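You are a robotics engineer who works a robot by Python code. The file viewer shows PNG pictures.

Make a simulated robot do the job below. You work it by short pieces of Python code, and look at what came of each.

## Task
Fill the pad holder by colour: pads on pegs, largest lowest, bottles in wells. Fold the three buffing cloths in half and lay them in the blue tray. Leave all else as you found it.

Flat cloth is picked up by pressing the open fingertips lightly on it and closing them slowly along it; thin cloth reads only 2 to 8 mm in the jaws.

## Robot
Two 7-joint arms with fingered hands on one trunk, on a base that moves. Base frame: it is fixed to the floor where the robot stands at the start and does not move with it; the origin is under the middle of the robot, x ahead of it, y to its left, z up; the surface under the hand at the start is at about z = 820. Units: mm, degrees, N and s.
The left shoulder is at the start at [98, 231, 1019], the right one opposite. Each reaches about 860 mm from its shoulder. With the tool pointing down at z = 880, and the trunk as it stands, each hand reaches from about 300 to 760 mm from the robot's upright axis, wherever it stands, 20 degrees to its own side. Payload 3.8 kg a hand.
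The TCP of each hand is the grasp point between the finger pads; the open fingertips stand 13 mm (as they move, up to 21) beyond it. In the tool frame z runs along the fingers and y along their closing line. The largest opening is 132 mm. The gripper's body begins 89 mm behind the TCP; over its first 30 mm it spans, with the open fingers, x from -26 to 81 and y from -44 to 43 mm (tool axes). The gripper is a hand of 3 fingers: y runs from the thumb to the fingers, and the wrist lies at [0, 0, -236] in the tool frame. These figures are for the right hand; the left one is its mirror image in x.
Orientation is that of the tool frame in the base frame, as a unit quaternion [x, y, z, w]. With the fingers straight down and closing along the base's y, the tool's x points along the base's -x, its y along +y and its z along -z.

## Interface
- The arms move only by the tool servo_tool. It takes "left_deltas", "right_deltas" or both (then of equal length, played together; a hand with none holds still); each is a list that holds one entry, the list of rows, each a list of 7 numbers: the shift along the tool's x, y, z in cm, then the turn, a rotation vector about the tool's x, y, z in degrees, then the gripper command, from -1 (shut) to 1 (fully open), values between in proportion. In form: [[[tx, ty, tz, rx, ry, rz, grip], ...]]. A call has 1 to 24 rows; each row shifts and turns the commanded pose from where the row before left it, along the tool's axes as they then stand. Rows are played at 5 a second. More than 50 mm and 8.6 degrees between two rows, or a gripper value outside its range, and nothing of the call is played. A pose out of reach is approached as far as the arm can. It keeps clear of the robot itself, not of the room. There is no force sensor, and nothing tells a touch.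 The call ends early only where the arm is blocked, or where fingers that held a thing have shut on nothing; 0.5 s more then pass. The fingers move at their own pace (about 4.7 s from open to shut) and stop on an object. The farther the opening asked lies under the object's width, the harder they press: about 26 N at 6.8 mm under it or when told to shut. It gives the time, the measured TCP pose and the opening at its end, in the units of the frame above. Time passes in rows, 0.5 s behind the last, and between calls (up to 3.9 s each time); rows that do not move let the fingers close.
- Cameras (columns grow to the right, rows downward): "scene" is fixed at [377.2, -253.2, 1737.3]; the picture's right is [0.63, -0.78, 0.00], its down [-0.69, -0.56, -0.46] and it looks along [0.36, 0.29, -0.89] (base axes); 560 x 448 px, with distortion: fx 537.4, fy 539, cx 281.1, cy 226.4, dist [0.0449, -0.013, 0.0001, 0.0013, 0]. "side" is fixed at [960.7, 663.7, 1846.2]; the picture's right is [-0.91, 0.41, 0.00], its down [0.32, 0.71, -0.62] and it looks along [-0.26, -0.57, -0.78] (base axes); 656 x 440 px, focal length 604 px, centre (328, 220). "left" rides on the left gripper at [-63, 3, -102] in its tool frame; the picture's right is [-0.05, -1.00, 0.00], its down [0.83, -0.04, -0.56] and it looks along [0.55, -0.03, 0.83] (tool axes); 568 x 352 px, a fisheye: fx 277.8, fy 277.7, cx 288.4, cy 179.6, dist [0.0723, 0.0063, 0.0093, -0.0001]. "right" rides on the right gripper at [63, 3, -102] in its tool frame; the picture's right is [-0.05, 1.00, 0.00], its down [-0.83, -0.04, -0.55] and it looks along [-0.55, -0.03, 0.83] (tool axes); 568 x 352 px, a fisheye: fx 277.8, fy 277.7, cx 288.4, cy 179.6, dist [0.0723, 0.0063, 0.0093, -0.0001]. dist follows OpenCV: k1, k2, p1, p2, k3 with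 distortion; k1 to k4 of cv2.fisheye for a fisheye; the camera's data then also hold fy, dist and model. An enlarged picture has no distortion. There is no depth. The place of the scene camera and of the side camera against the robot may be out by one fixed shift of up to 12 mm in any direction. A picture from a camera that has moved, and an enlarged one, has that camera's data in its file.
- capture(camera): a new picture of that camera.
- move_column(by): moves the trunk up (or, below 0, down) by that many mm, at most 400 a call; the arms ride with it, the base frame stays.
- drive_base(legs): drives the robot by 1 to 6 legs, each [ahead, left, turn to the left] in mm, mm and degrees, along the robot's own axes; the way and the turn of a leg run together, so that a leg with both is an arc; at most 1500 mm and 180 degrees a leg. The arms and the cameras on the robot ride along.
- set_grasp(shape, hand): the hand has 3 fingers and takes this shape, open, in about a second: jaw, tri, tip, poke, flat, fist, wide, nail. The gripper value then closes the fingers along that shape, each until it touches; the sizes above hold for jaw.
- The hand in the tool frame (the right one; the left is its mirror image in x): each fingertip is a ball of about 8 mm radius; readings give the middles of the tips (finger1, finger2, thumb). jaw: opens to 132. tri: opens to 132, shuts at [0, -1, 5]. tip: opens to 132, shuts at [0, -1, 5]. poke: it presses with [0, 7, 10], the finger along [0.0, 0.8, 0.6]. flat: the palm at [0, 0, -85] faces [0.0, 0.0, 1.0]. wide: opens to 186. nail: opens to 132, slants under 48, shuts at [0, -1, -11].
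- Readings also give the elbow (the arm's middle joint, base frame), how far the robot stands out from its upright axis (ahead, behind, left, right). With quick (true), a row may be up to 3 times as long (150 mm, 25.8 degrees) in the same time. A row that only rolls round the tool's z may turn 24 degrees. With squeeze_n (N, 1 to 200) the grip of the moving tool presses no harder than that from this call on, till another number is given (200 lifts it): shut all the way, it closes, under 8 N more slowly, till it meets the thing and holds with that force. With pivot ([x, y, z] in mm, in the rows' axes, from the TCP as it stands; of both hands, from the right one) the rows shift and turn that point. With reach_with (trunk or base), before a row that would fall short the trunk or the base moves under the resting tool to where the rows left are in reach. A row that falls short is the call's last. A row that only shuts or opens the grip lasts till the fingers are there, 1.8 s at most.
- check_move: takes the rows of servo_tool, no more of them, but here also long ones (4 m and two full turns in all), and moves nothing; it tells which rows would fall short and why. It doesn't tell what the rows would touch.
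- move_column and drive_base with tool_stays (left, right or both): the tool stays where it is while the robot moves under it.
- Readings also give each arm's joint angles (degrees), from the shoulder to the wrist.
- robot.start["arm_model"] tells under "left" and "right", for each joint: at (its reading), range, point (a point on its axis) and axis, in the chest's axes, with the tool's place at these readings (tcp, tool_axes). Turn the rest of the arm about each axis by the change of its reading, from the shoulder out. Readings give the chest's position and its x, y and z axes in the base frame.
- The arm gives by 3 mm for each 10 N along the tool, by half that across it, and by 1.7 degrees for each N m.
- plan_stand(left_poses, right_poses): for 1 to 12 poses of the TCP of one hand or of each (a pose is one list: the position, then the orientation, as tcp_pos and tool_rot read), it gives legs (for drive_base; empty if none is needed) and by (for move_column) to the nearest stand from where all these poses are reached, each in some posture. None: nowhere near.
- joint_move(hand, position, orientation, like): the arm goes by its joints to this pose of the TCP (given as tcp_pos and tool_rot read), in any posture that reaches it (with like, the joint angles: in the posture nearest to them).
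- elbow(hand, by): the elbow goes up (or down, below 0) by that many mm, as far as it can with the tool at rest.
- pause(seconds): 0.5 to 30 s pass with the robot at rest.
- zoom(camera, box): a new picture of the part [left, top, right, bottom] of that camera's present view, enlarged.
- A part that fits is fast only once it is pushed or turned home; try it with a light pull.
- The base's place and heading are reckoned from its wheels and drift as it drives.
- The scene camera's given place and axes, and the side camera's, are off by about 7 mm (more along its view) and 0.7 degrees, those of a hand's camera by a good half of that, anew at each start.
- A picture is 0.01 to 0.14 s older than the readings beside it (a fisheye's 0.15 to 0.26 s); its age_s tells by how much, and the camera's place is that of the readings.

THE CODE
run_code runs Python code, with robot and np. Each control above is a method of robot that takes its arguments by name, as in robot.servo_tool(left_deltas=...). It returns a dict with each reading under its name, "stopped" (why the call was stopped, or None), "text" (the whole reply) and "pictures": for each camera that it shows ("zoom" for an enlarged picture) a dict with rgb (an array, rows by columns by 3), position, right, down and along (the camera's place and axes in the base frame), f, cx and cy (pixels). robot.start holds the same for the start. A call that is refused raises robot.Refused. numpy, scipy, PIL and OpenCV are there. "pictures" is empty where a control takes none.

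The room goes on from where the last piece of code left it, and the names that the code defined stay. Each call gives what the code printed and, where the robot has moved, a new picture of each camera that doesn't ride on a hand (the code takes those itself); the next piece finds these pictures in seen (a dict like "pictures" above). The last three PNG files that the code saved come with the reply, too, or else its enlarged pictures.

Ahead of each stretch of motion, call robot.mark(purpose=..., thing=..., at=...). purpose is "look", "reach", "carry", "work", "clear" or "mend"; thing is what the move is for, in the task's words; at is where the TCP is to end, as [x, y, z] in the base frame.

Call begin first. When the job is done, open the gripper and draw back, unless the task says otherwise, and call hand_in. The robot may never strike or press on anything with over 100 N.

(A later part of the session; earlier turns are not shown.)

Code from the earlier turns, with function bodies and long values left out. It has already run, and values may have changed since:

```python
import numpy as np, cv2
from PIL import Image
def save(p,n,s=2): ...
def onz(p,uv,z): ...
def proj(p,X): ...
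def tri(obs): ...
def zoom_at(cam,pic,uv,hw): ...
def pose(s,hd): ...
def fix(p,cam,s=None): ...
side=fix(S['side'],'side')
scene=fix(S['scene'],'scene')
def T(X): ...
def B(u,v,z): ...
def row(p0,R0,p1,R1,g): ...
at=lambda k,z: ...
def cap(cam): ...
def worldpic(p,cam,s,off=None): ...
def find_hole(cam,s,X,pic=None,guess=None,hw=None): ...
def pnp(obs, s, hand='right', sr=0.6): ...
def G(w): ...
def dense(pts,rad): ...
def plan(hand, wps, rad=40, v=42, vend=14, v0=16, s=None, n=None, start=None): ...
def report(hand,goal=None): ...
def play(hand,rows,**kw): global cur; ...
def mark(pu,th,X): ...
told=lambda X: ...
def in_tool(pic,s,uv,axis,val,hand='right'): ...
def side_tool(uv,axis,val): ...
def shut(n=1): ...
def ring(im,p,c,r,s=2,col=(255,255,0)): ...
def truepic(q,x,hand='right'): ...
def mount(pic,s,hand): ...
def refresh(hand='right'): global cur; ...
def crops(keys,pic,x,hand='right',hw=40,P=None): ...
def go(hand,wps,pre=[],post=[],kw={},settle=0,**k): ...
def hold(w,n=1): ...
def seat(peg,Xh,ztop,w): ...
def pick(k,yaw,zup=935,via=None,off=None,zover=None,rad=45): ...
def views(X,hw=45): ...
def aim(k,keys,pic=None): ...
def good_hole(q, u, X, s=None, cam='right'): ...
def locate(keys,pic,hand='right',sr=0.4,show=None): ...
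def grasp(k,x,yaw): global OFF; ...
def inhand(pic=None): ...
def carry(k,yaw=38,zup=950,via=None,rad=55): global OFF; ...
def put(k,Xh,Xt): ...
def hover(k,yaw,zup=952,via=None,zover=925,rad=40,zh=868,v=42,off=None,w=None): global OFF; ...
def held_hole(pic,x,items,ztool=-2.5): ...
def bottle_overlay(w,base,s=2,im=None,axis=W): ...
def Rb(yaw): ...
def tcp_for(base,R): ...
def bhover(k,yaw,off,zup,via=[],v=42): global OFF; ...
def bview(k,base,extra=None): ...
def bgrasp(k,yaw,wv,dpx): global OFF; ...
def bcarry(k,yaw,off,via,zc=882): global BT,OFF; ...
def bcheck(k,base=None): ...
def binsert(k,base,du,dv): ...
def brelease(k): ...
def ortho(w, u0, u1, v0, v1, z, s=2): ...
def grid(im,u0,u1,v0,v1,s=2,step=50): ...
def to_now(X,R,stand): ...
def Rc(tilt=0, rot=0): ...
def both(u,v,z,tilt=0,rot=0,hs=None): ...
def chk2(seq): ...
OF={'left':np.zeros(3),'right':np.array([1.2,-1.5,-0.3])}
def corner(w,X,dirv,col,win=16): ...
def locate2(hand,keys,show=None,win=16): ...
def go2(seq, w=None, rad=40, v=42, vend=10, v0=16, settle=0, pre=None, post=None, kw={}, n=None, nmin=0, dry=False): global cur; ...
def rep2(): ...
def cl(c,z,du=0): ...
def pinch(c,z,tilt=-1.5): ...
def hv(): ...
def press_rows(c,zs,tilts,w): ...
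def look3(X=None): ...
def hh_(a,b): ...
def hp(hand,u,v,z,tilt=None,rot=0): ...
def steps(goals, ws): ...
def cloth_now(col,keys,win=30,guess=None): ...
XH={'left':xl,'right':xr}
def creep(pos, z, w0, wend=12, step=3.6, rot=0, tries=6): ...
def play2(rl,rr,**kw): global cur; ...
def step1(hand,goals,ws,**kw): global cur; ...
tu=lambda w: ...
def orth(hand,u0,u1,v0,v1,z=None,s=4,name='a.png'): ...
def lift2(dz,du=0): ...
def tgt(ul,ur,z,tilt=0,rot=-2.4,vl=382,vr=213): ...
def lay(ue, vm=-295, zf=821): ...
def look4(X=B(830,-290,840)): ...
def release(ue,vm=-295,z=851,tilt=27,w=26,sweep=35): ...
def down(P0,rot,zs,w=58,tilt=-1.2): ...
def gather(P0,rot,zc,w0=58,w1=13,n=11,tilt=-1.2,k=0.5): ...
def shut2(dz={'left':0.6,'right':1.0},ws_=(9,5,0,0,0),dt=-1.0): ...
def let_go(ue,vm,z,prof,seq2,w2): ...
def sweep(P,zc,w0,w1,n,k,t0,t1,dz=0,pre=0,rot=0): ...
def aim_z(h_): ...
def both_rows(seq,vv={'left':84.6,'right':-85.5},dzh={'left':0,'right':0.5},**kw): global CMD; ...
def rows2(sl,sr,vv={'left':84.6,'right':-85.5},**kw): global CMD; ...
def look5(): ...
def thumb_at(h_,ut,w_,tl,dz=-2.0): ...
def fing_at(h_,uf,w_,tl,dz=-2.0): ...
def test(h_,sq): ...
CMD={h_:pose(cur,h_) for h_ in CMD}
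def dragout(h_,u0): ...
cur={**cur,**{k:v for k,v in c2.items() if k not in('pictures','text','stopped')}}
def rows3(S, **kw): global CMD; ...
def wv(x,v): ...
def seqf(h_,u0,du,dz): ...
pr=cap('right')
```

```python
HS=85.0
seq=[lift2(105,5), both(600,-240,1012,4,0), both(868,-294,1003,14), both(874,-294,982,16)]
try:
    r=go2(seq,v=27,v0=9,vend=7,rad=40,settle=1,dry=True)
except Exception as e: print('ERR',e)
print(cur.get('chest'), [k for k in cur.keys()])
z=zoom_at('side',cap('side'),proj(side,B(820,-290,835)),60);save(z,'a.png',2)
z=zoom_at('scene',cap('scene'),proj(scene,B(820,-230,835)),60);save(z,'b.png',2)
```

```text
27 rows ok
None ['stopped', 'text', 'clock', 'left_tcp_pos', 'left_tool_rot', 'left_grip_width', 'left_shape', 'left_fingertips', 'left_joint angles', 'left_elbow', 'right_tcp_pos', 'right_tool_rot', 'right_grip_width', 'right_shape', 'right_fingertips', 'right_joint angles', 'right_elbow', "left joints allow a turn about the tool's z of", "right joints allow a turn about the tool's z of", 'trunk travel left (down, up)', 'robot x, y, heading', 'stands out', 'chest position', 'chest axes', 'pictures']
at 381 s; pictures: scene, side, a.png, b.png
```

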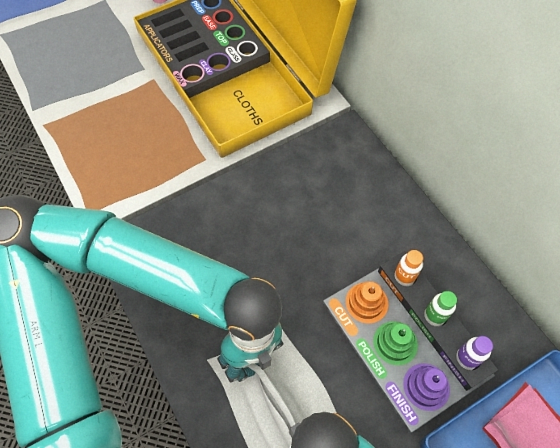

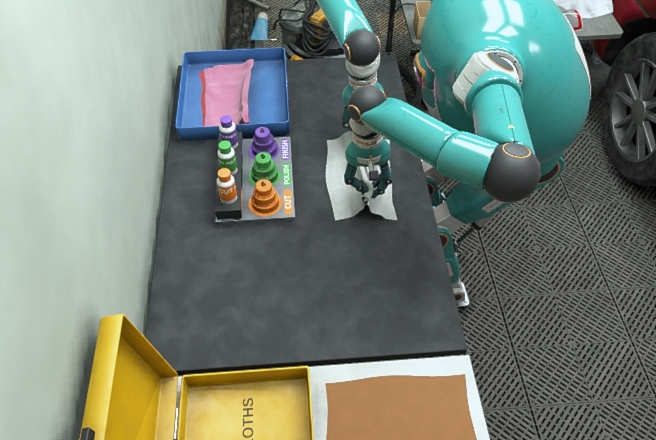

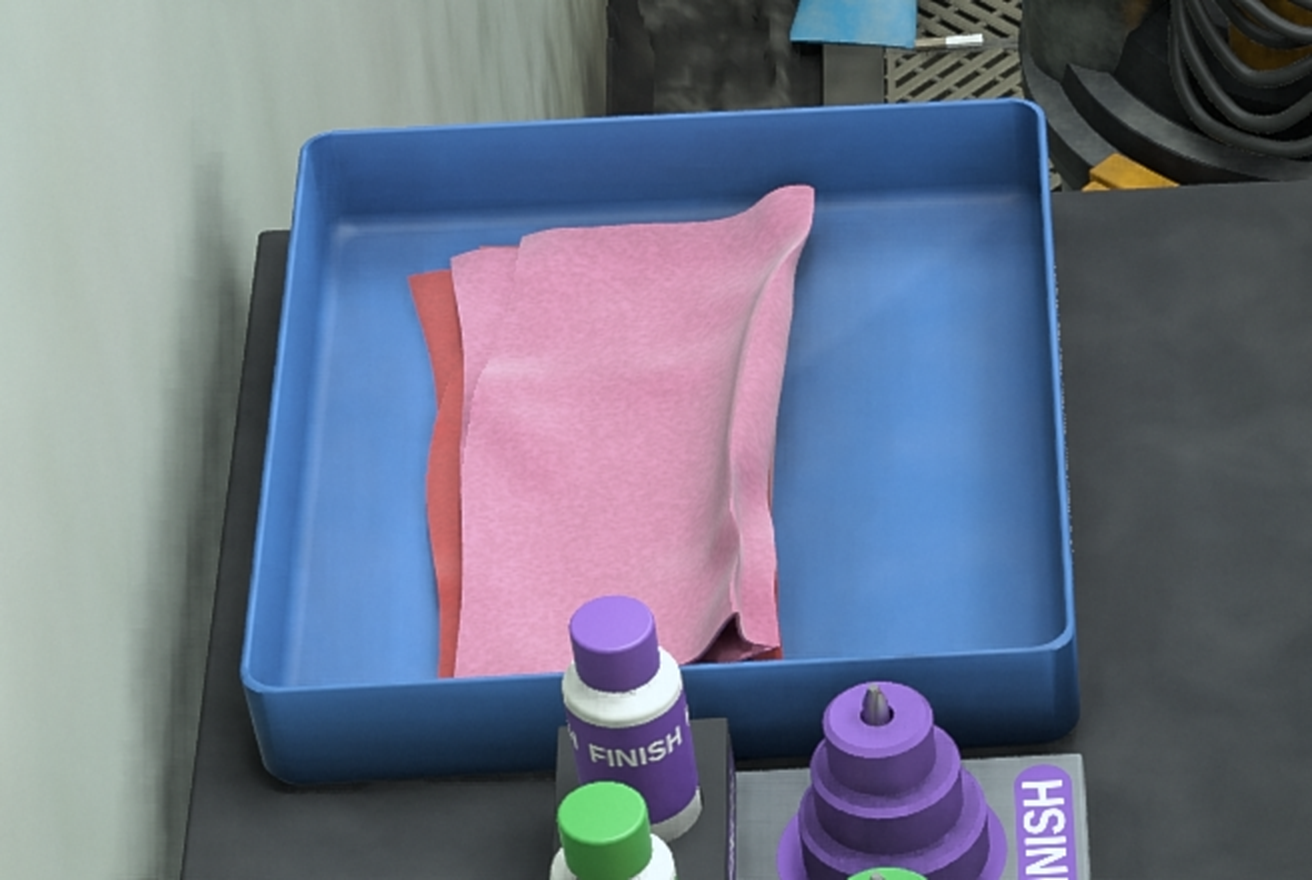

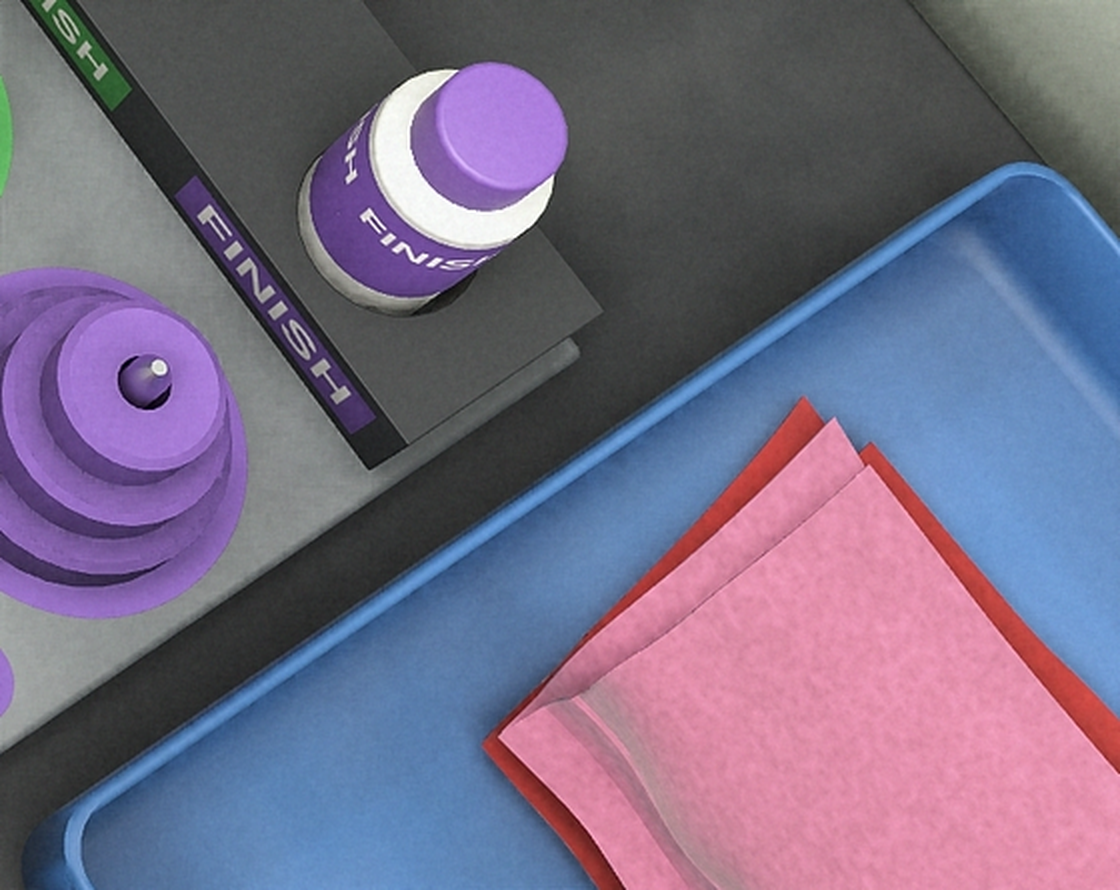

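```python
def coarse(seq,w_=0):
    rows={}
    for h_ in CMD:
        C=CMD[h_];rows[h_]=[]
        for d in seq:
            g=(d[h_][0]-OF[h_],d[h_][1]);rows[h_].append([float(a) for a in row(*C,*g,G(w_))]);C=g
    return robot.check_move(left_deltas=[rows['left']],right_deltas=[rows['right']])['text']
print(coarse(seq+[both(868,-294,955,17),both(828,-294,910,22),both(785,-294,868,27),both(770,-294,862,27)]))
print(cur['trunk travel left (down, up)'],cur['chest position'])
```

```text
every row is in reach
left fingertips at the last pose, as now bent (base frame): [[653.0, -442.0, 852.0], [645.0, -465.0, 852.0], [662.0, -458.0, 861.0]]
right fingertips at the last pose, as now bent (base frame): [[587.0, -630.0, 855.0], [595.0, -608.0, 854.0], [602.0, -623.0, 863.0]]
[-348.0, 133.0] [135.9, -295.3, 1047.5]
at 381 s; pictures: scene, side
```

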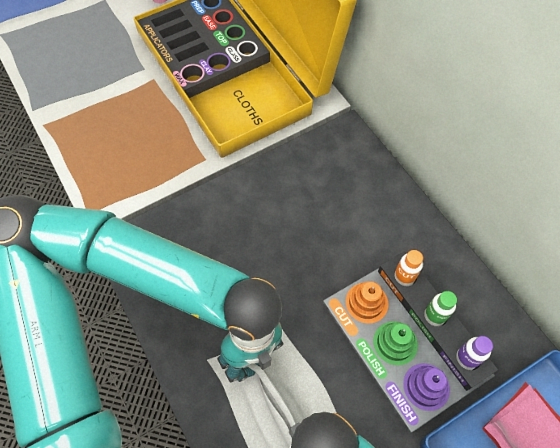

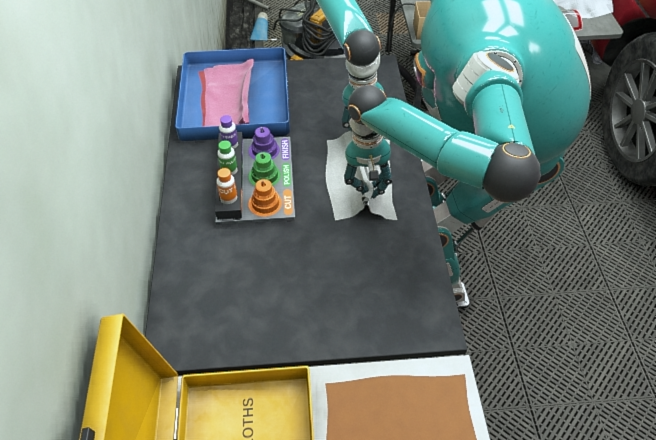

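```python
mark('carry','white buffing cloth',B(874,-294,982))
go2(seq,v=27,v0=9,vend=7,rad=40,settle=1,n=24-1)
look4()
```

```text
left t 386.4 [ 877.9 -208.6  980.4] open 2.5 tips [[-12.1, 9.3, 4.9], [11.3, 8.7, 5.0], [-0.1, -6.5, 2.8]] j [139.7, 32.8, -95.3, 48.5, -74.6, 82.0, 44.0] err [ 3.9  0.4 -1.6] 0.20
right t 386.4 [ 876.6 -380.4  980.4] open 2.9 tips [[11.4, 8.6, 3.7], [-11.9, 7.4, 4.2], [0.5, -6.0, 2.1]] j [129.0, 48.9, -76.6, 60.9, -89.8, 89.5, 40.8] err [ 2.6 -1.4 -1.6] 0.25
at 387 s; pictures: scene, side, a.png, b.png, c.png
```

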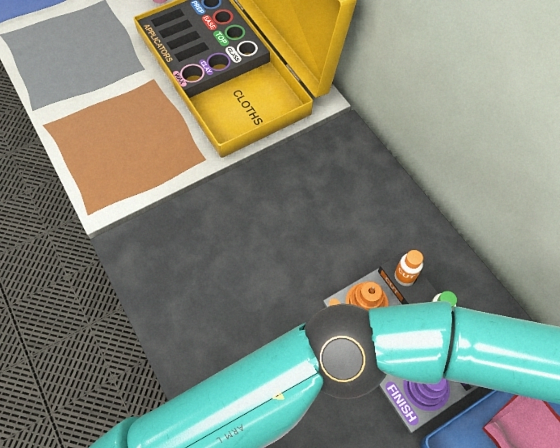

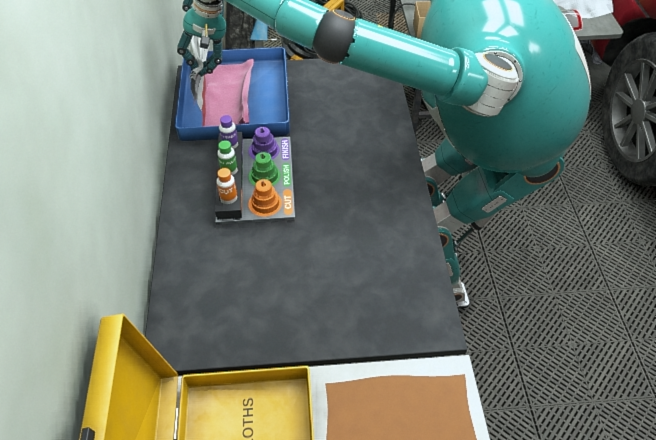

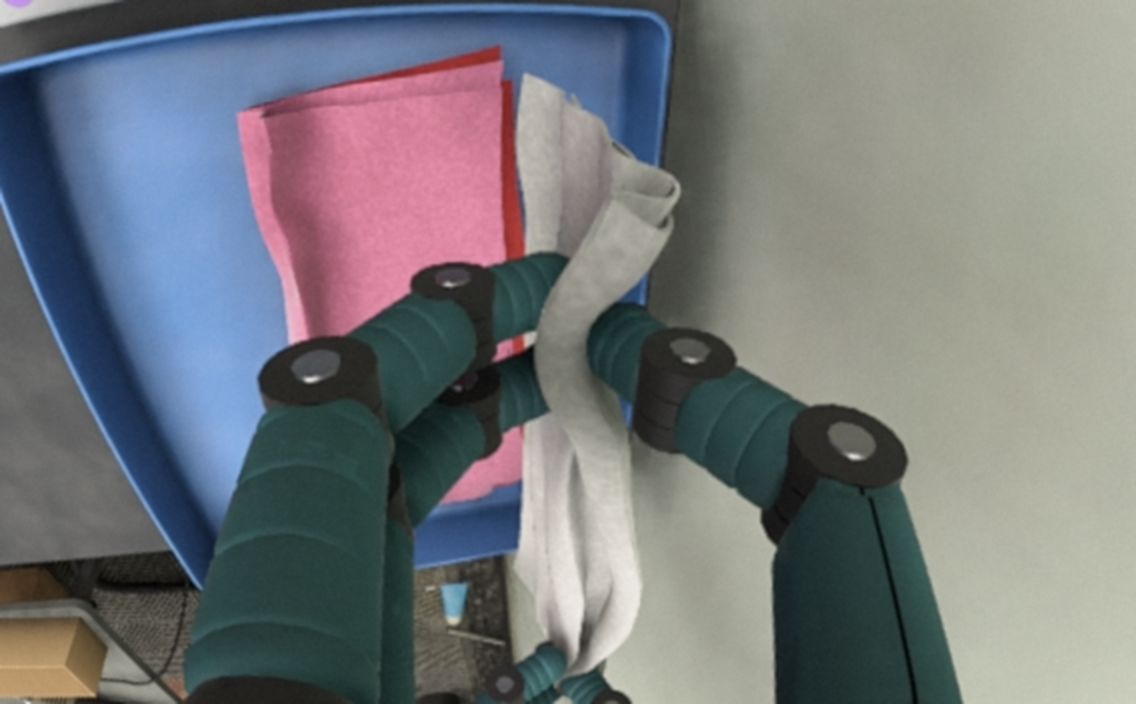

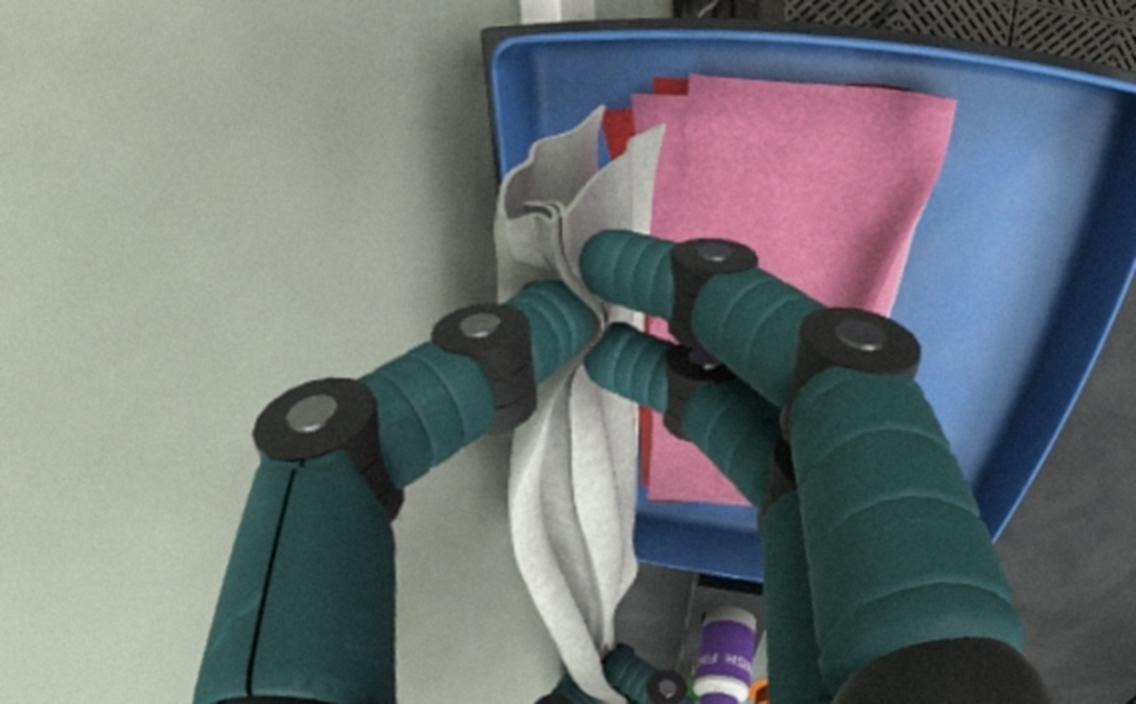

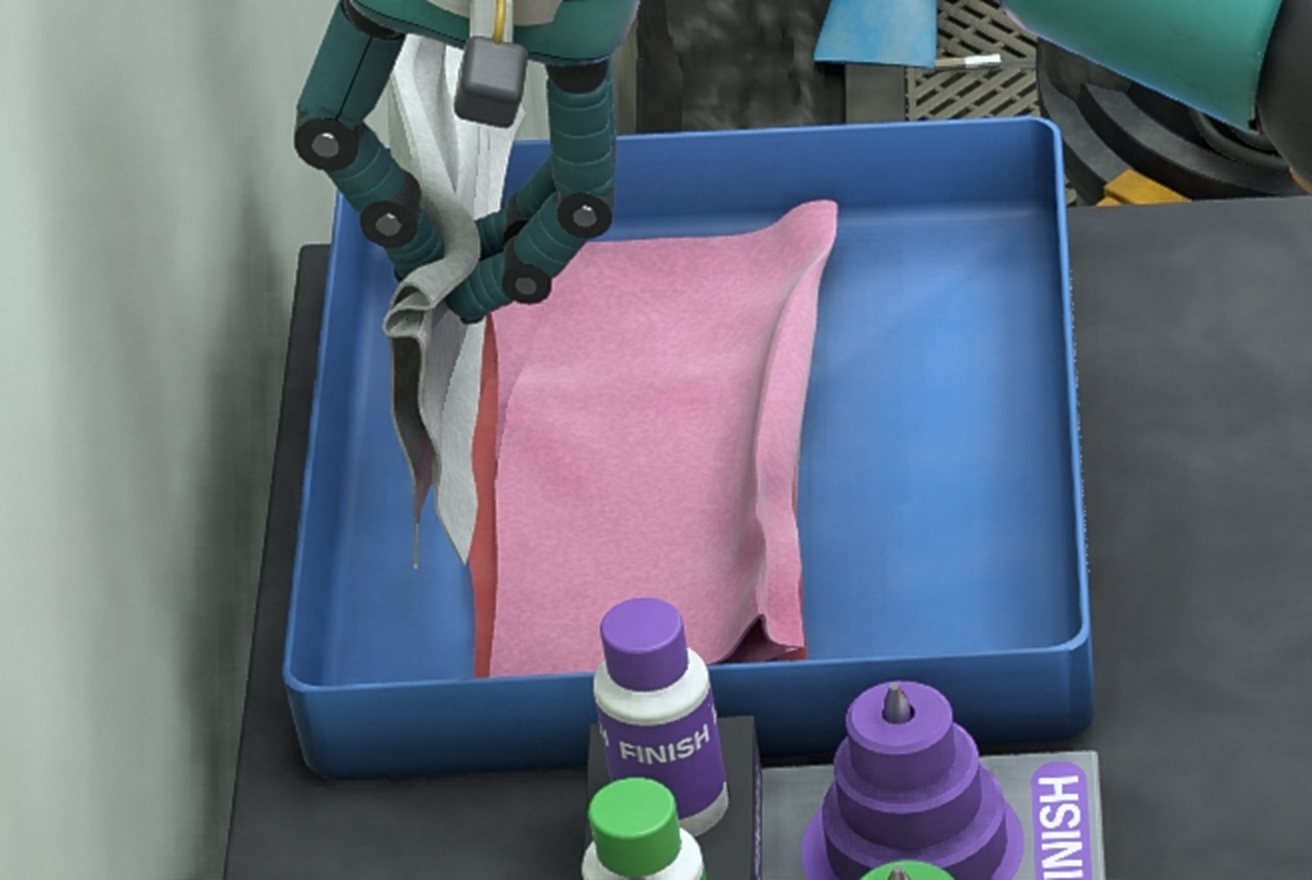

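```python
wl=truepic(cap('left'),XH['left'],'left');wr=truepic(cap('right'),XH['right'],'right')
zs=zoom_at('side',cap('side'),proj(side,B(830,-290,840)),62);zs=fix(zs,'side')
for nm,a,b in(('near L',(525,73),(466,565)),('far L',(574,94),(416,568))):
    r=tri([(wl,np.array(a)/2),(zs,np.array(b)/2)]);print(nm,r, T(r[0]) if isinstance(r,tuple) else T(r))
for nm,a in(('near R',(665,125)),('far R',(604,105))):
    print(nm,[T(onz(wr,np.array(a)/2,z)) for z in(860,870,880,890)])
```

```text
near L (array([ 769.5, -459.7,  896.2]), array([0., 0.])) [ 882.  -159.6  896.2]
far L (array([ 783.9, -473.3,  889.6]), array([0.3, 0.3])) [ 900.3 -167.2  889.6]
near R [array([ 876.8, -402.7,  860. ]), array([ 875.4, -404.4,  870. ]), array([ 874. , -406.2,  880. ]), array([ 872.6, -408. ,  890. ])]
far R [array([ 900.7, -409.9,  860. ]), array([ 898.2, -411.3,  870. ]), array([ 895.7, -412.8,  880. ]), array([ 893.2, -414.2,  890. ])]
at 387 s; pictures: 1267_zoom.png
```

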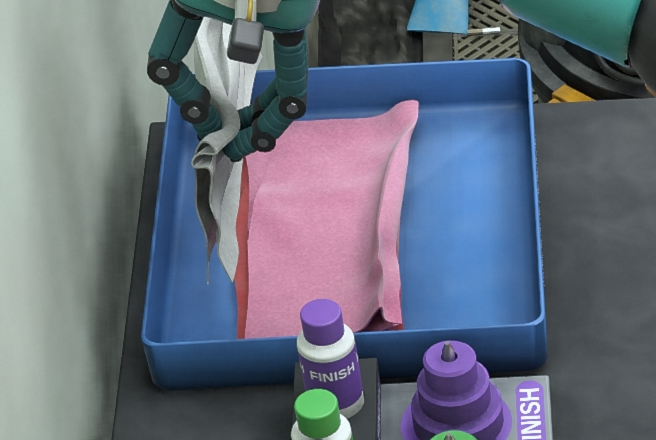

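```python
mark('carry','white buffing cloth',B(766,-294,864))
seq=[both(872,-295,944,17),both(862,-295,926,18),both(824,-295,908,21),both(787,-295,877,25),both(764,-295,865,26)]
go2(seq,v=13,v0=8,vend=6,rad=18,settle=1)
look4(B(800,-290,840))
```

```text
left t 390.2 [ 768.1 -209.5  862.7] open 2.5 tips [[-12.1, 9.3, 4.9], [11.3, 8.7, 5.0], [-0.1, -6.5, 2.8]] j [139.6, 46.4, -105.5, 102.0, -97.4, 63.4, 88.3] err [ 4.1  0.5 -2.3] 0.27
right t 390.2 [ 766.4 -381.6  863.3] open 2.9 tips [[11.4, 8.6, 3.7], [-11.9, 7.4, 4.2], [-0.2, -6.0, 2.2]] j [117.4, 66.2, -80.8, 111.4, -107.6, 76.7, 75.6] err [ 2.4 -1.6 -1.7] 0.29
at 390 s; pictures: scene, side, a.png, b.png, c.png
```

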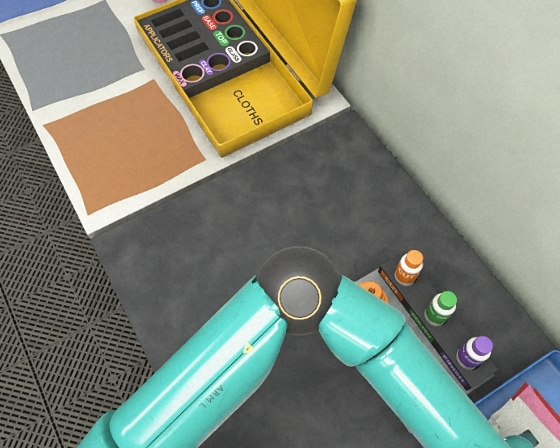

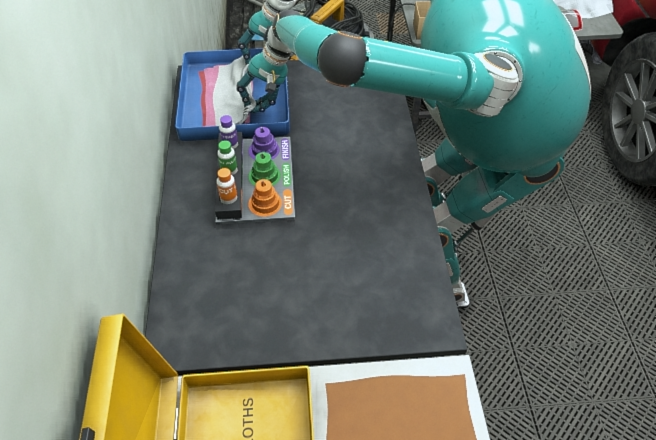

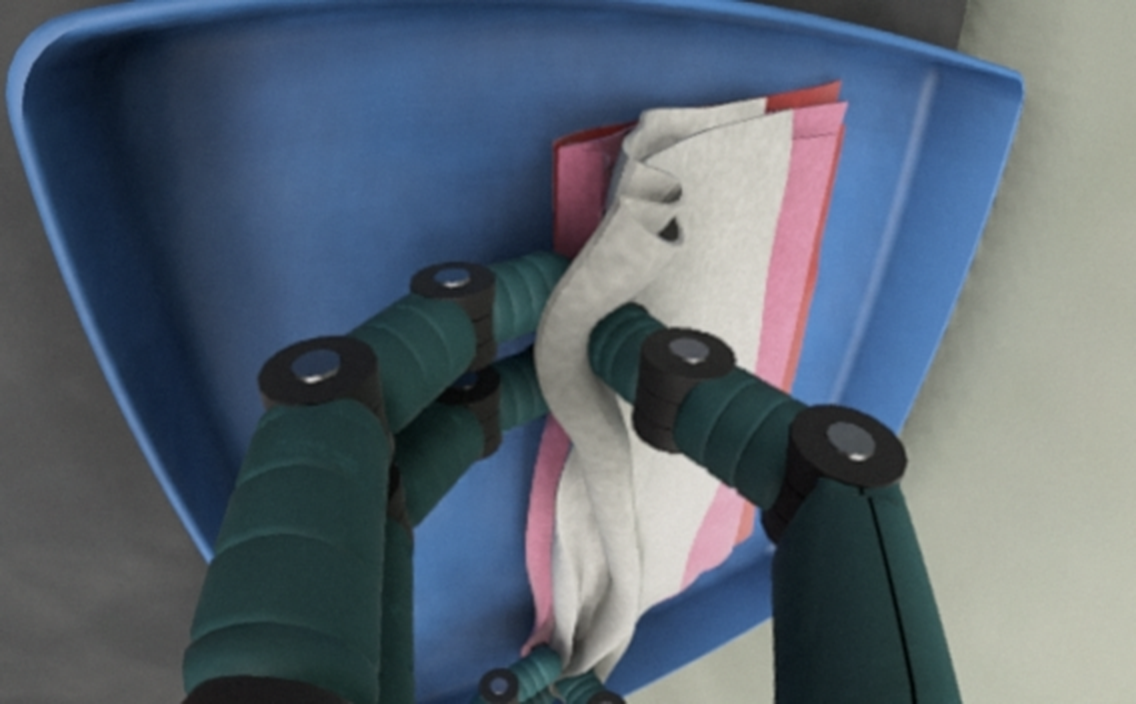

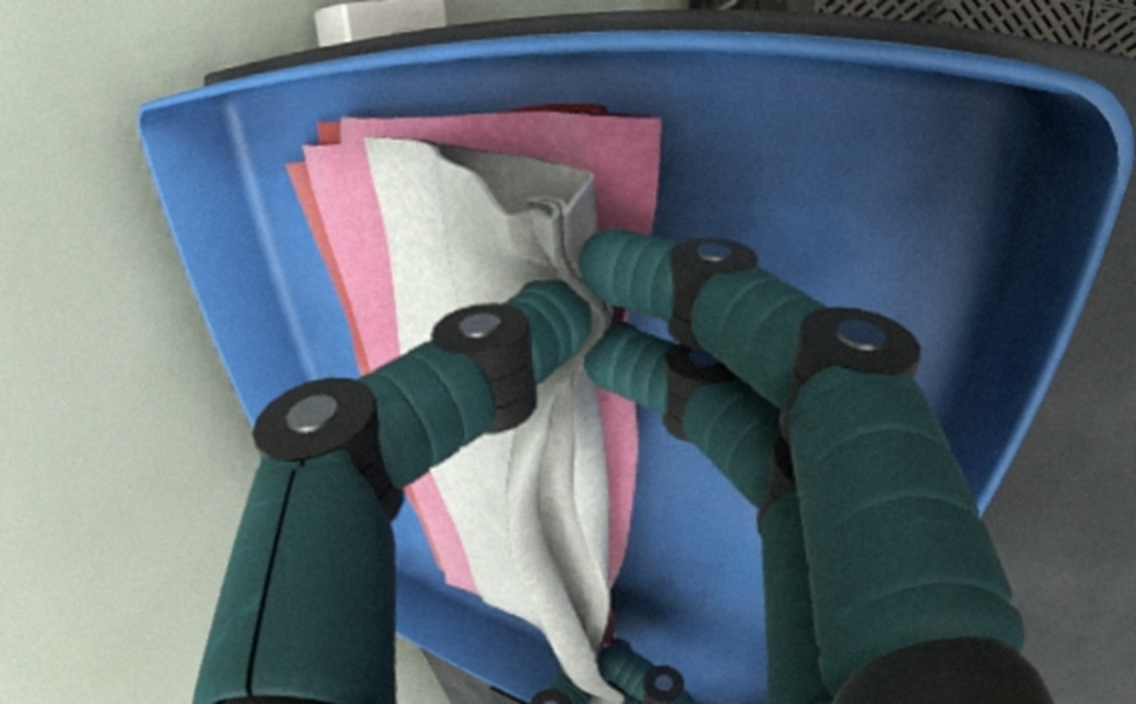

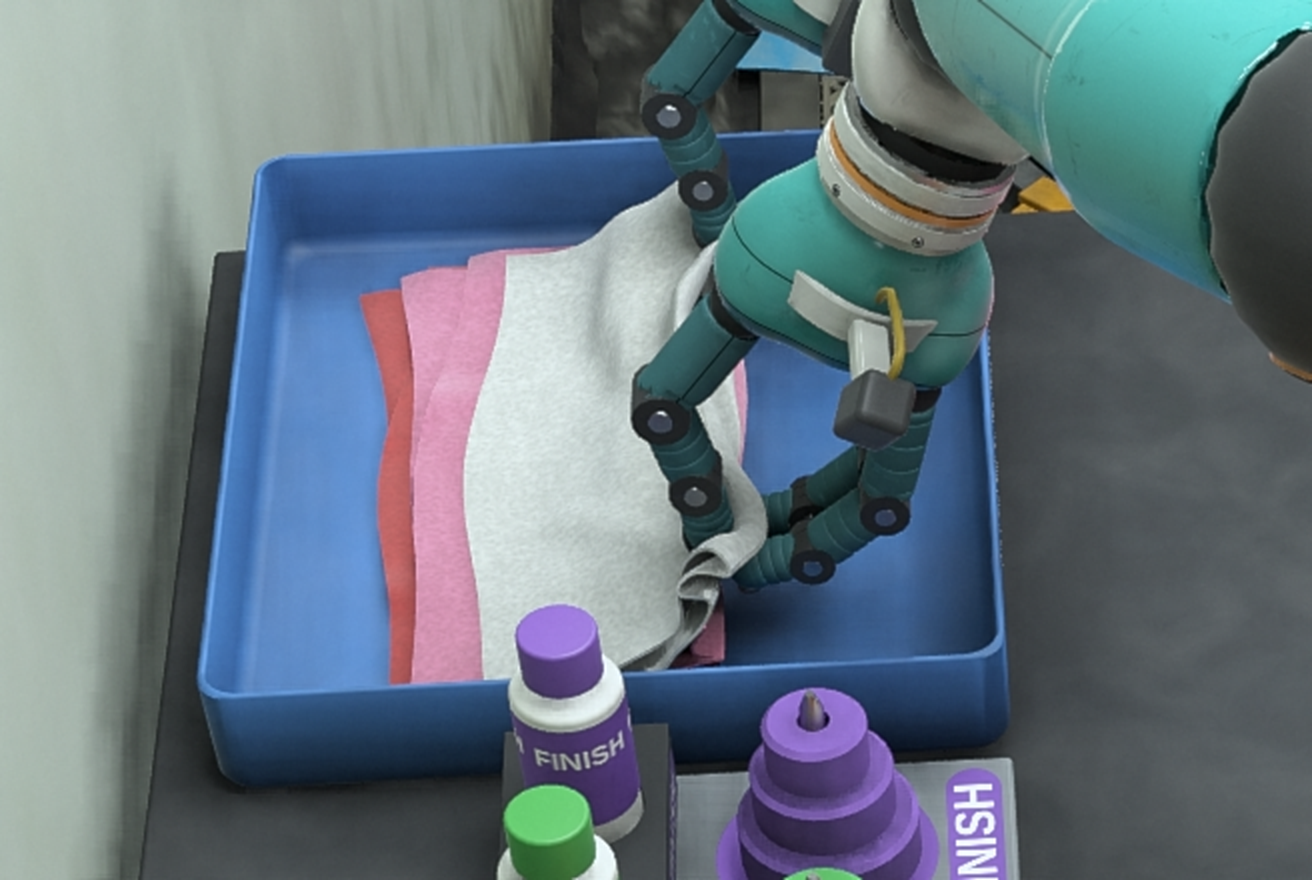

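```python
wl=truepic(cap('left'),XH['left'],'left');wr=truepic(cap('right'),XH['right'],'right')
zs=fix(zoom_at('side',cap('side'),proj(side,B(800,-290,840)),62),'side')
p,R=pose(cur,'left')
for nm,a,b in(('dist',(453,277),(812,567)),('mid',(316,366),(885,516)),('tdist',(689,350),(695,495)),('tmid',(851,440),(659,422))):
    X,res=tri([(wl,np.array(a)/2),(zs,np.array(b)/2)]);print(nm,T(X),res,R.inv().apply(X-p-OF['left']))
orth('left',660,940,-300,-120,z=830,s=4,name='a.png')
orth('right',660,940,-460,-280,z=830,s=4,name='b.png')
```

```text
dist [ 741.  -189.7  862.4] [0.9 0.9] [-19.8  24.5 -11.7]
mid [ 714.3 -187.2  886.1] [0.8 0.8] [-22.2  38.1 -44.7]
tdist [ 779.2 -201.5  886.3] [0.7 0.7] [ -7.9 -20.4 -16.5]
tmid [ 787.9 -200.5  919.7] [0.1 0.1] [ -8.8 -42.8 -42.7]
at 390 s; pictures: a.png, b.png
```

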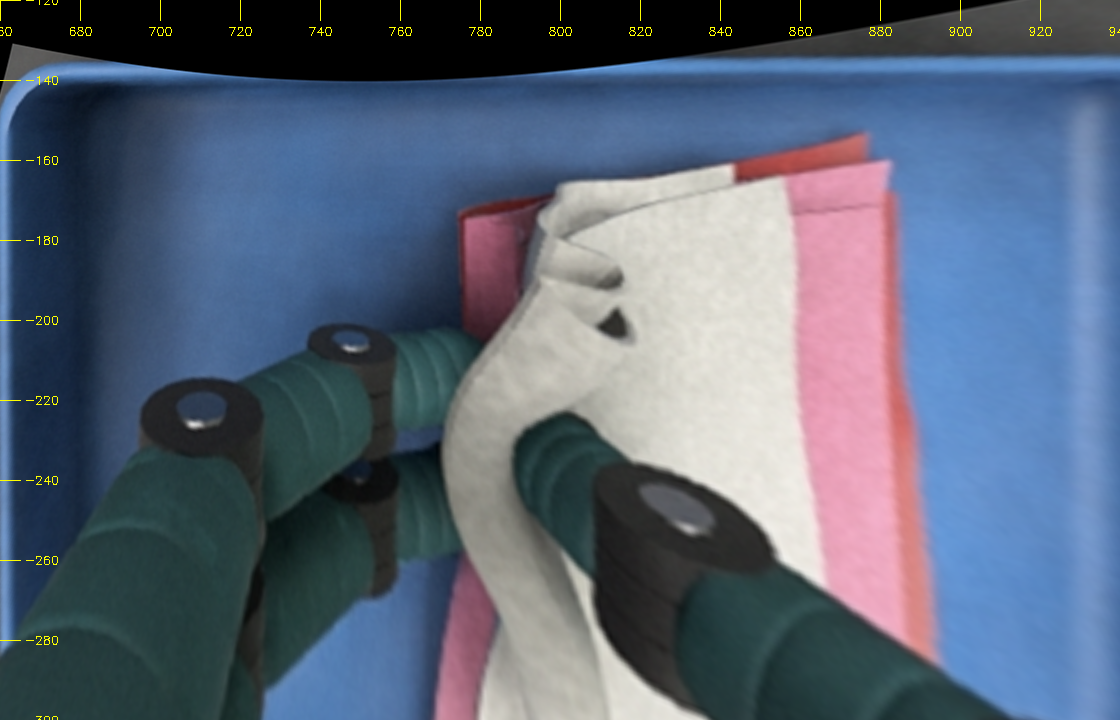

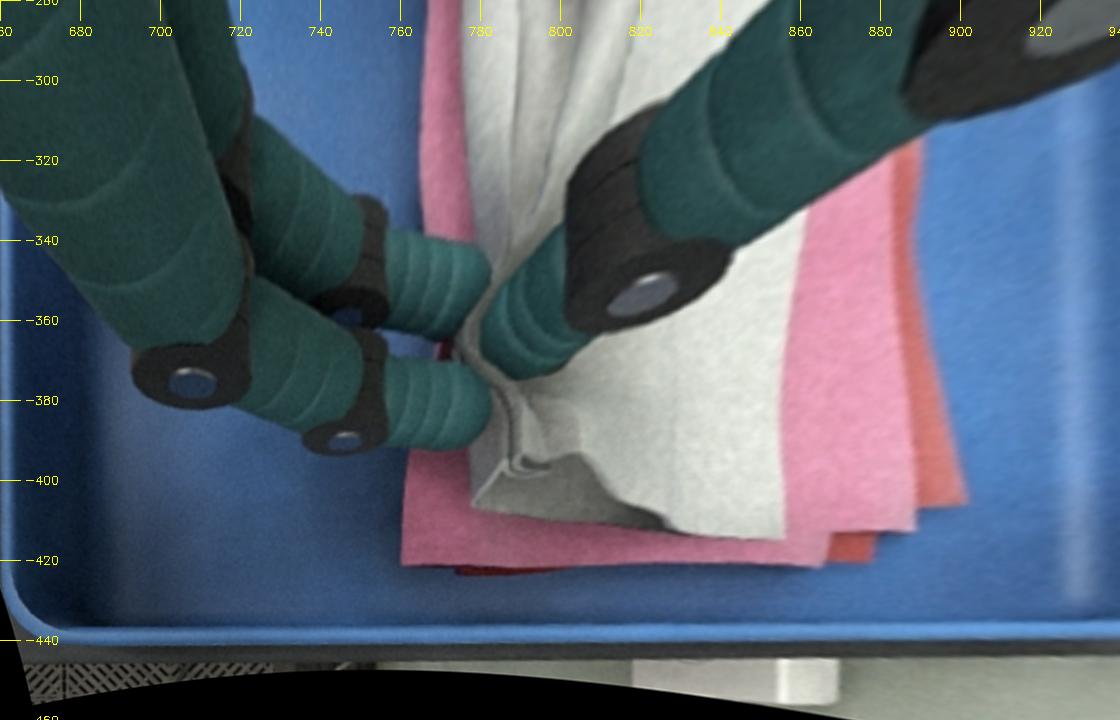

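```python
mark('clear','white buffing cloth',B(716,-295,960))
prof=[(-2,-1,26,0),(-4,-3,26,8),(-7,-4,25,13),(-11,-5,24,16),(-16,-6,22,16),(-21,-6,19,16),(-25,-6,16.5,16),(-28,-5,14,19),(-29,-2,12,22)]
let_go(764,-295,865,prof,[both(730,-295,897,9),both(716,-295,960,6)],[32,50])
look4(B(800,-290,840))
```

```text
7 rows ok
left t 393.7 [ 720.1 -209.7  958. ] open 49.7 tips [[-12.3, 32.6, 5.8], [12.1, 33.3, 5.0], [-0.3, -34.1, 4.4]] j [144.8, 47.8, -96.2, 89.4, -67.0, 81.3, 68.0] err [ 4.1  0.3 -2. ] 0.12
right t 393.7 [ 718.4 -381.2  958.6] open 49.7 tips [[12.2, 32.7, 4.9], [-11.4, 33.9, 5.3], [0.4, -33.7, 3.7]] j [127.8, 64.6, -75.2, 98.5, -78.3, 94.5, 63.5] err [ 2.4 -1.2 -1.4] 0.25
at 394 s; pictures: scene, side, a.png, b.png, c.png
```

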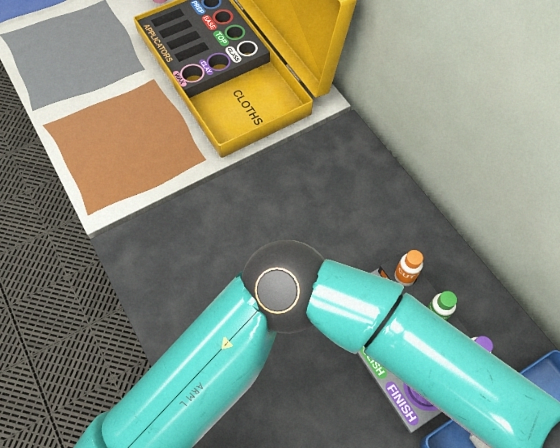

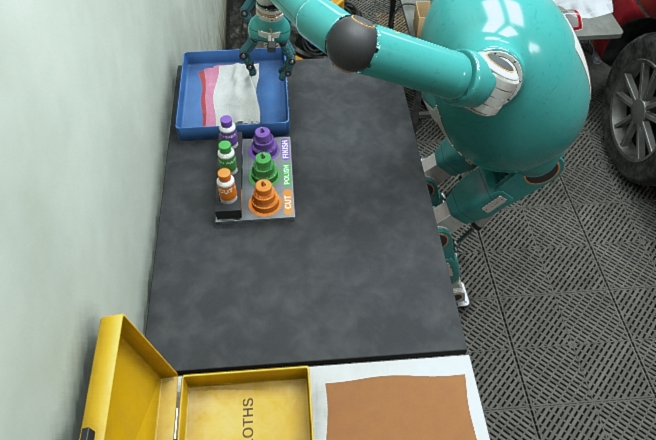

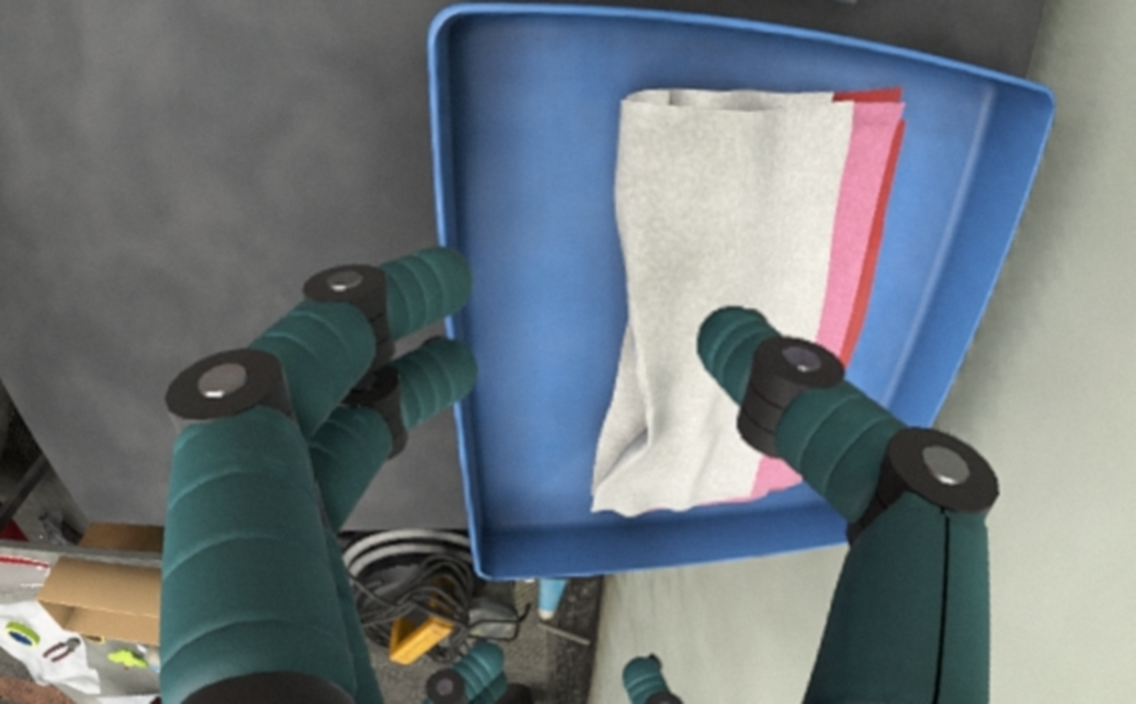

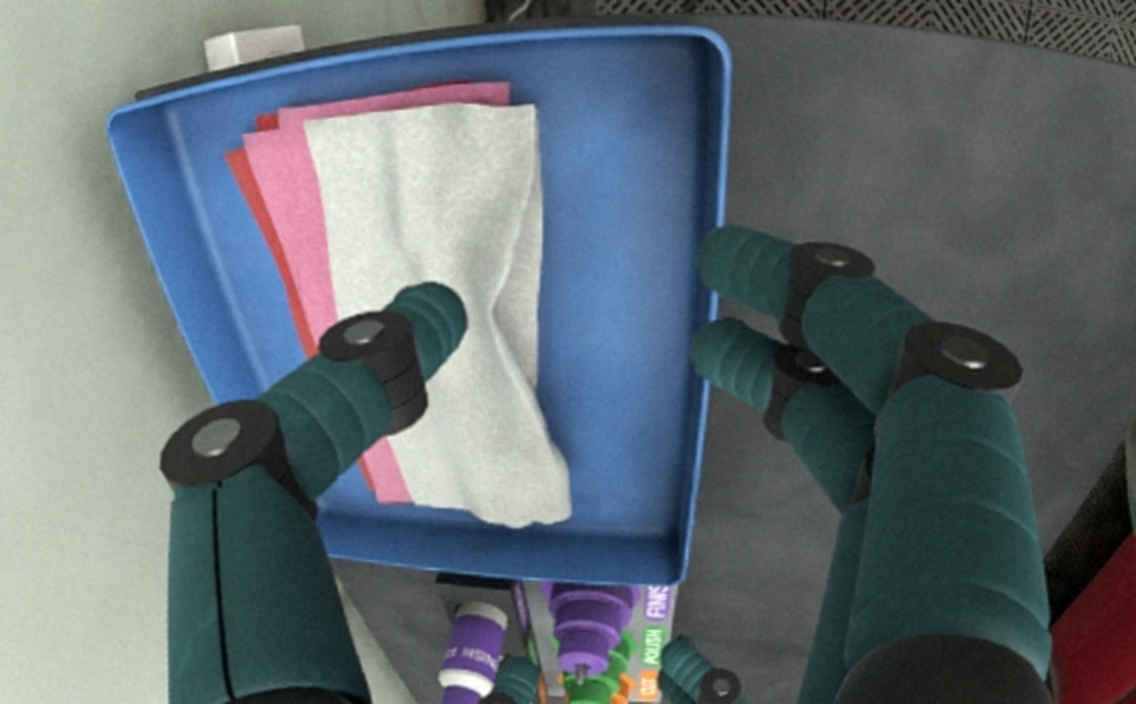

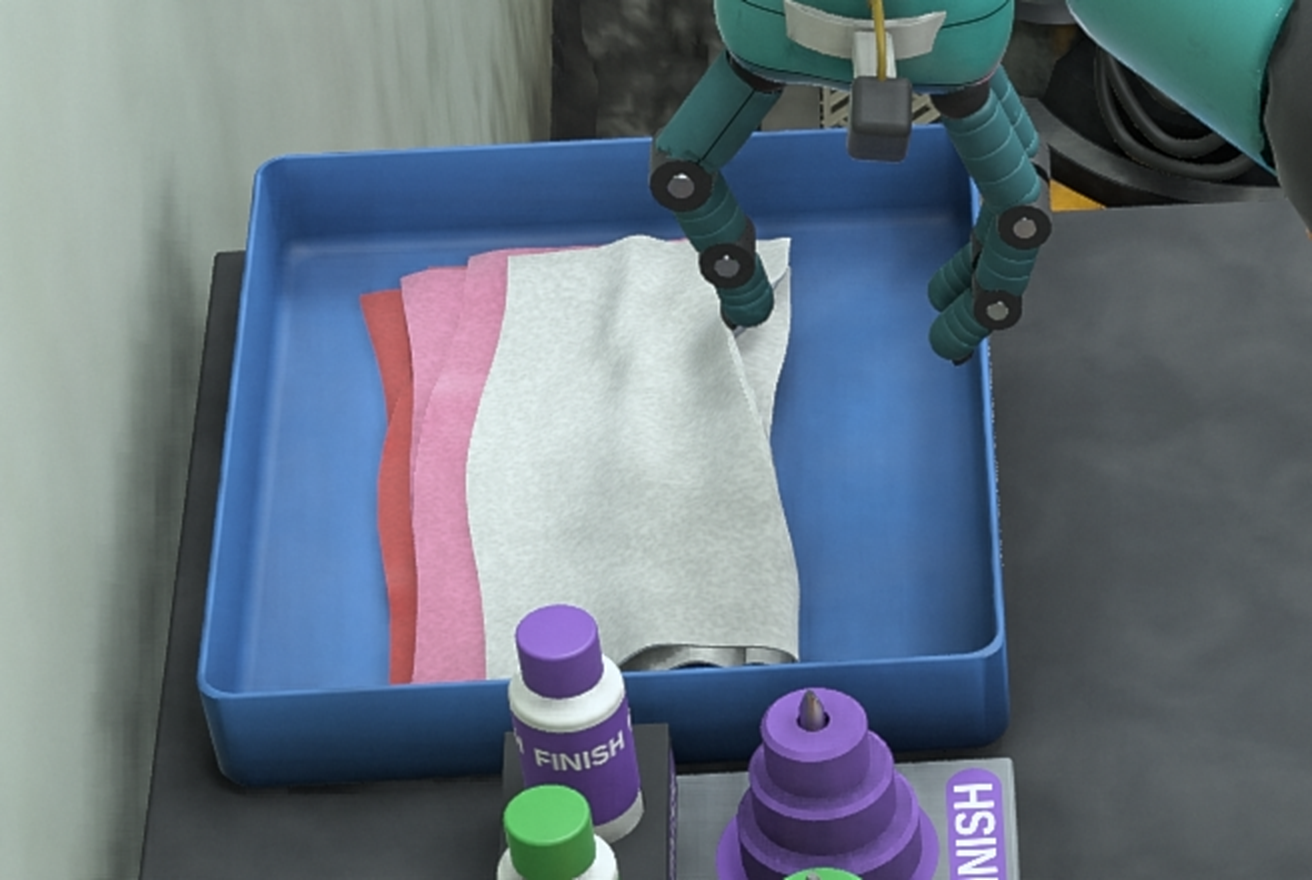

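```python
orth('left',660,950,-330,-120,z=832,s=4,name='a.png')
orth('right',660,950,-460,-250,z=832,s=4,name='b.png')
z=zoom_at('side',cap('side'),proj(side,B(800,-200,835)),32);save(z,'c.png',2)
```

```text
at 394 s; pictures: a.png, b.png, c.png
```

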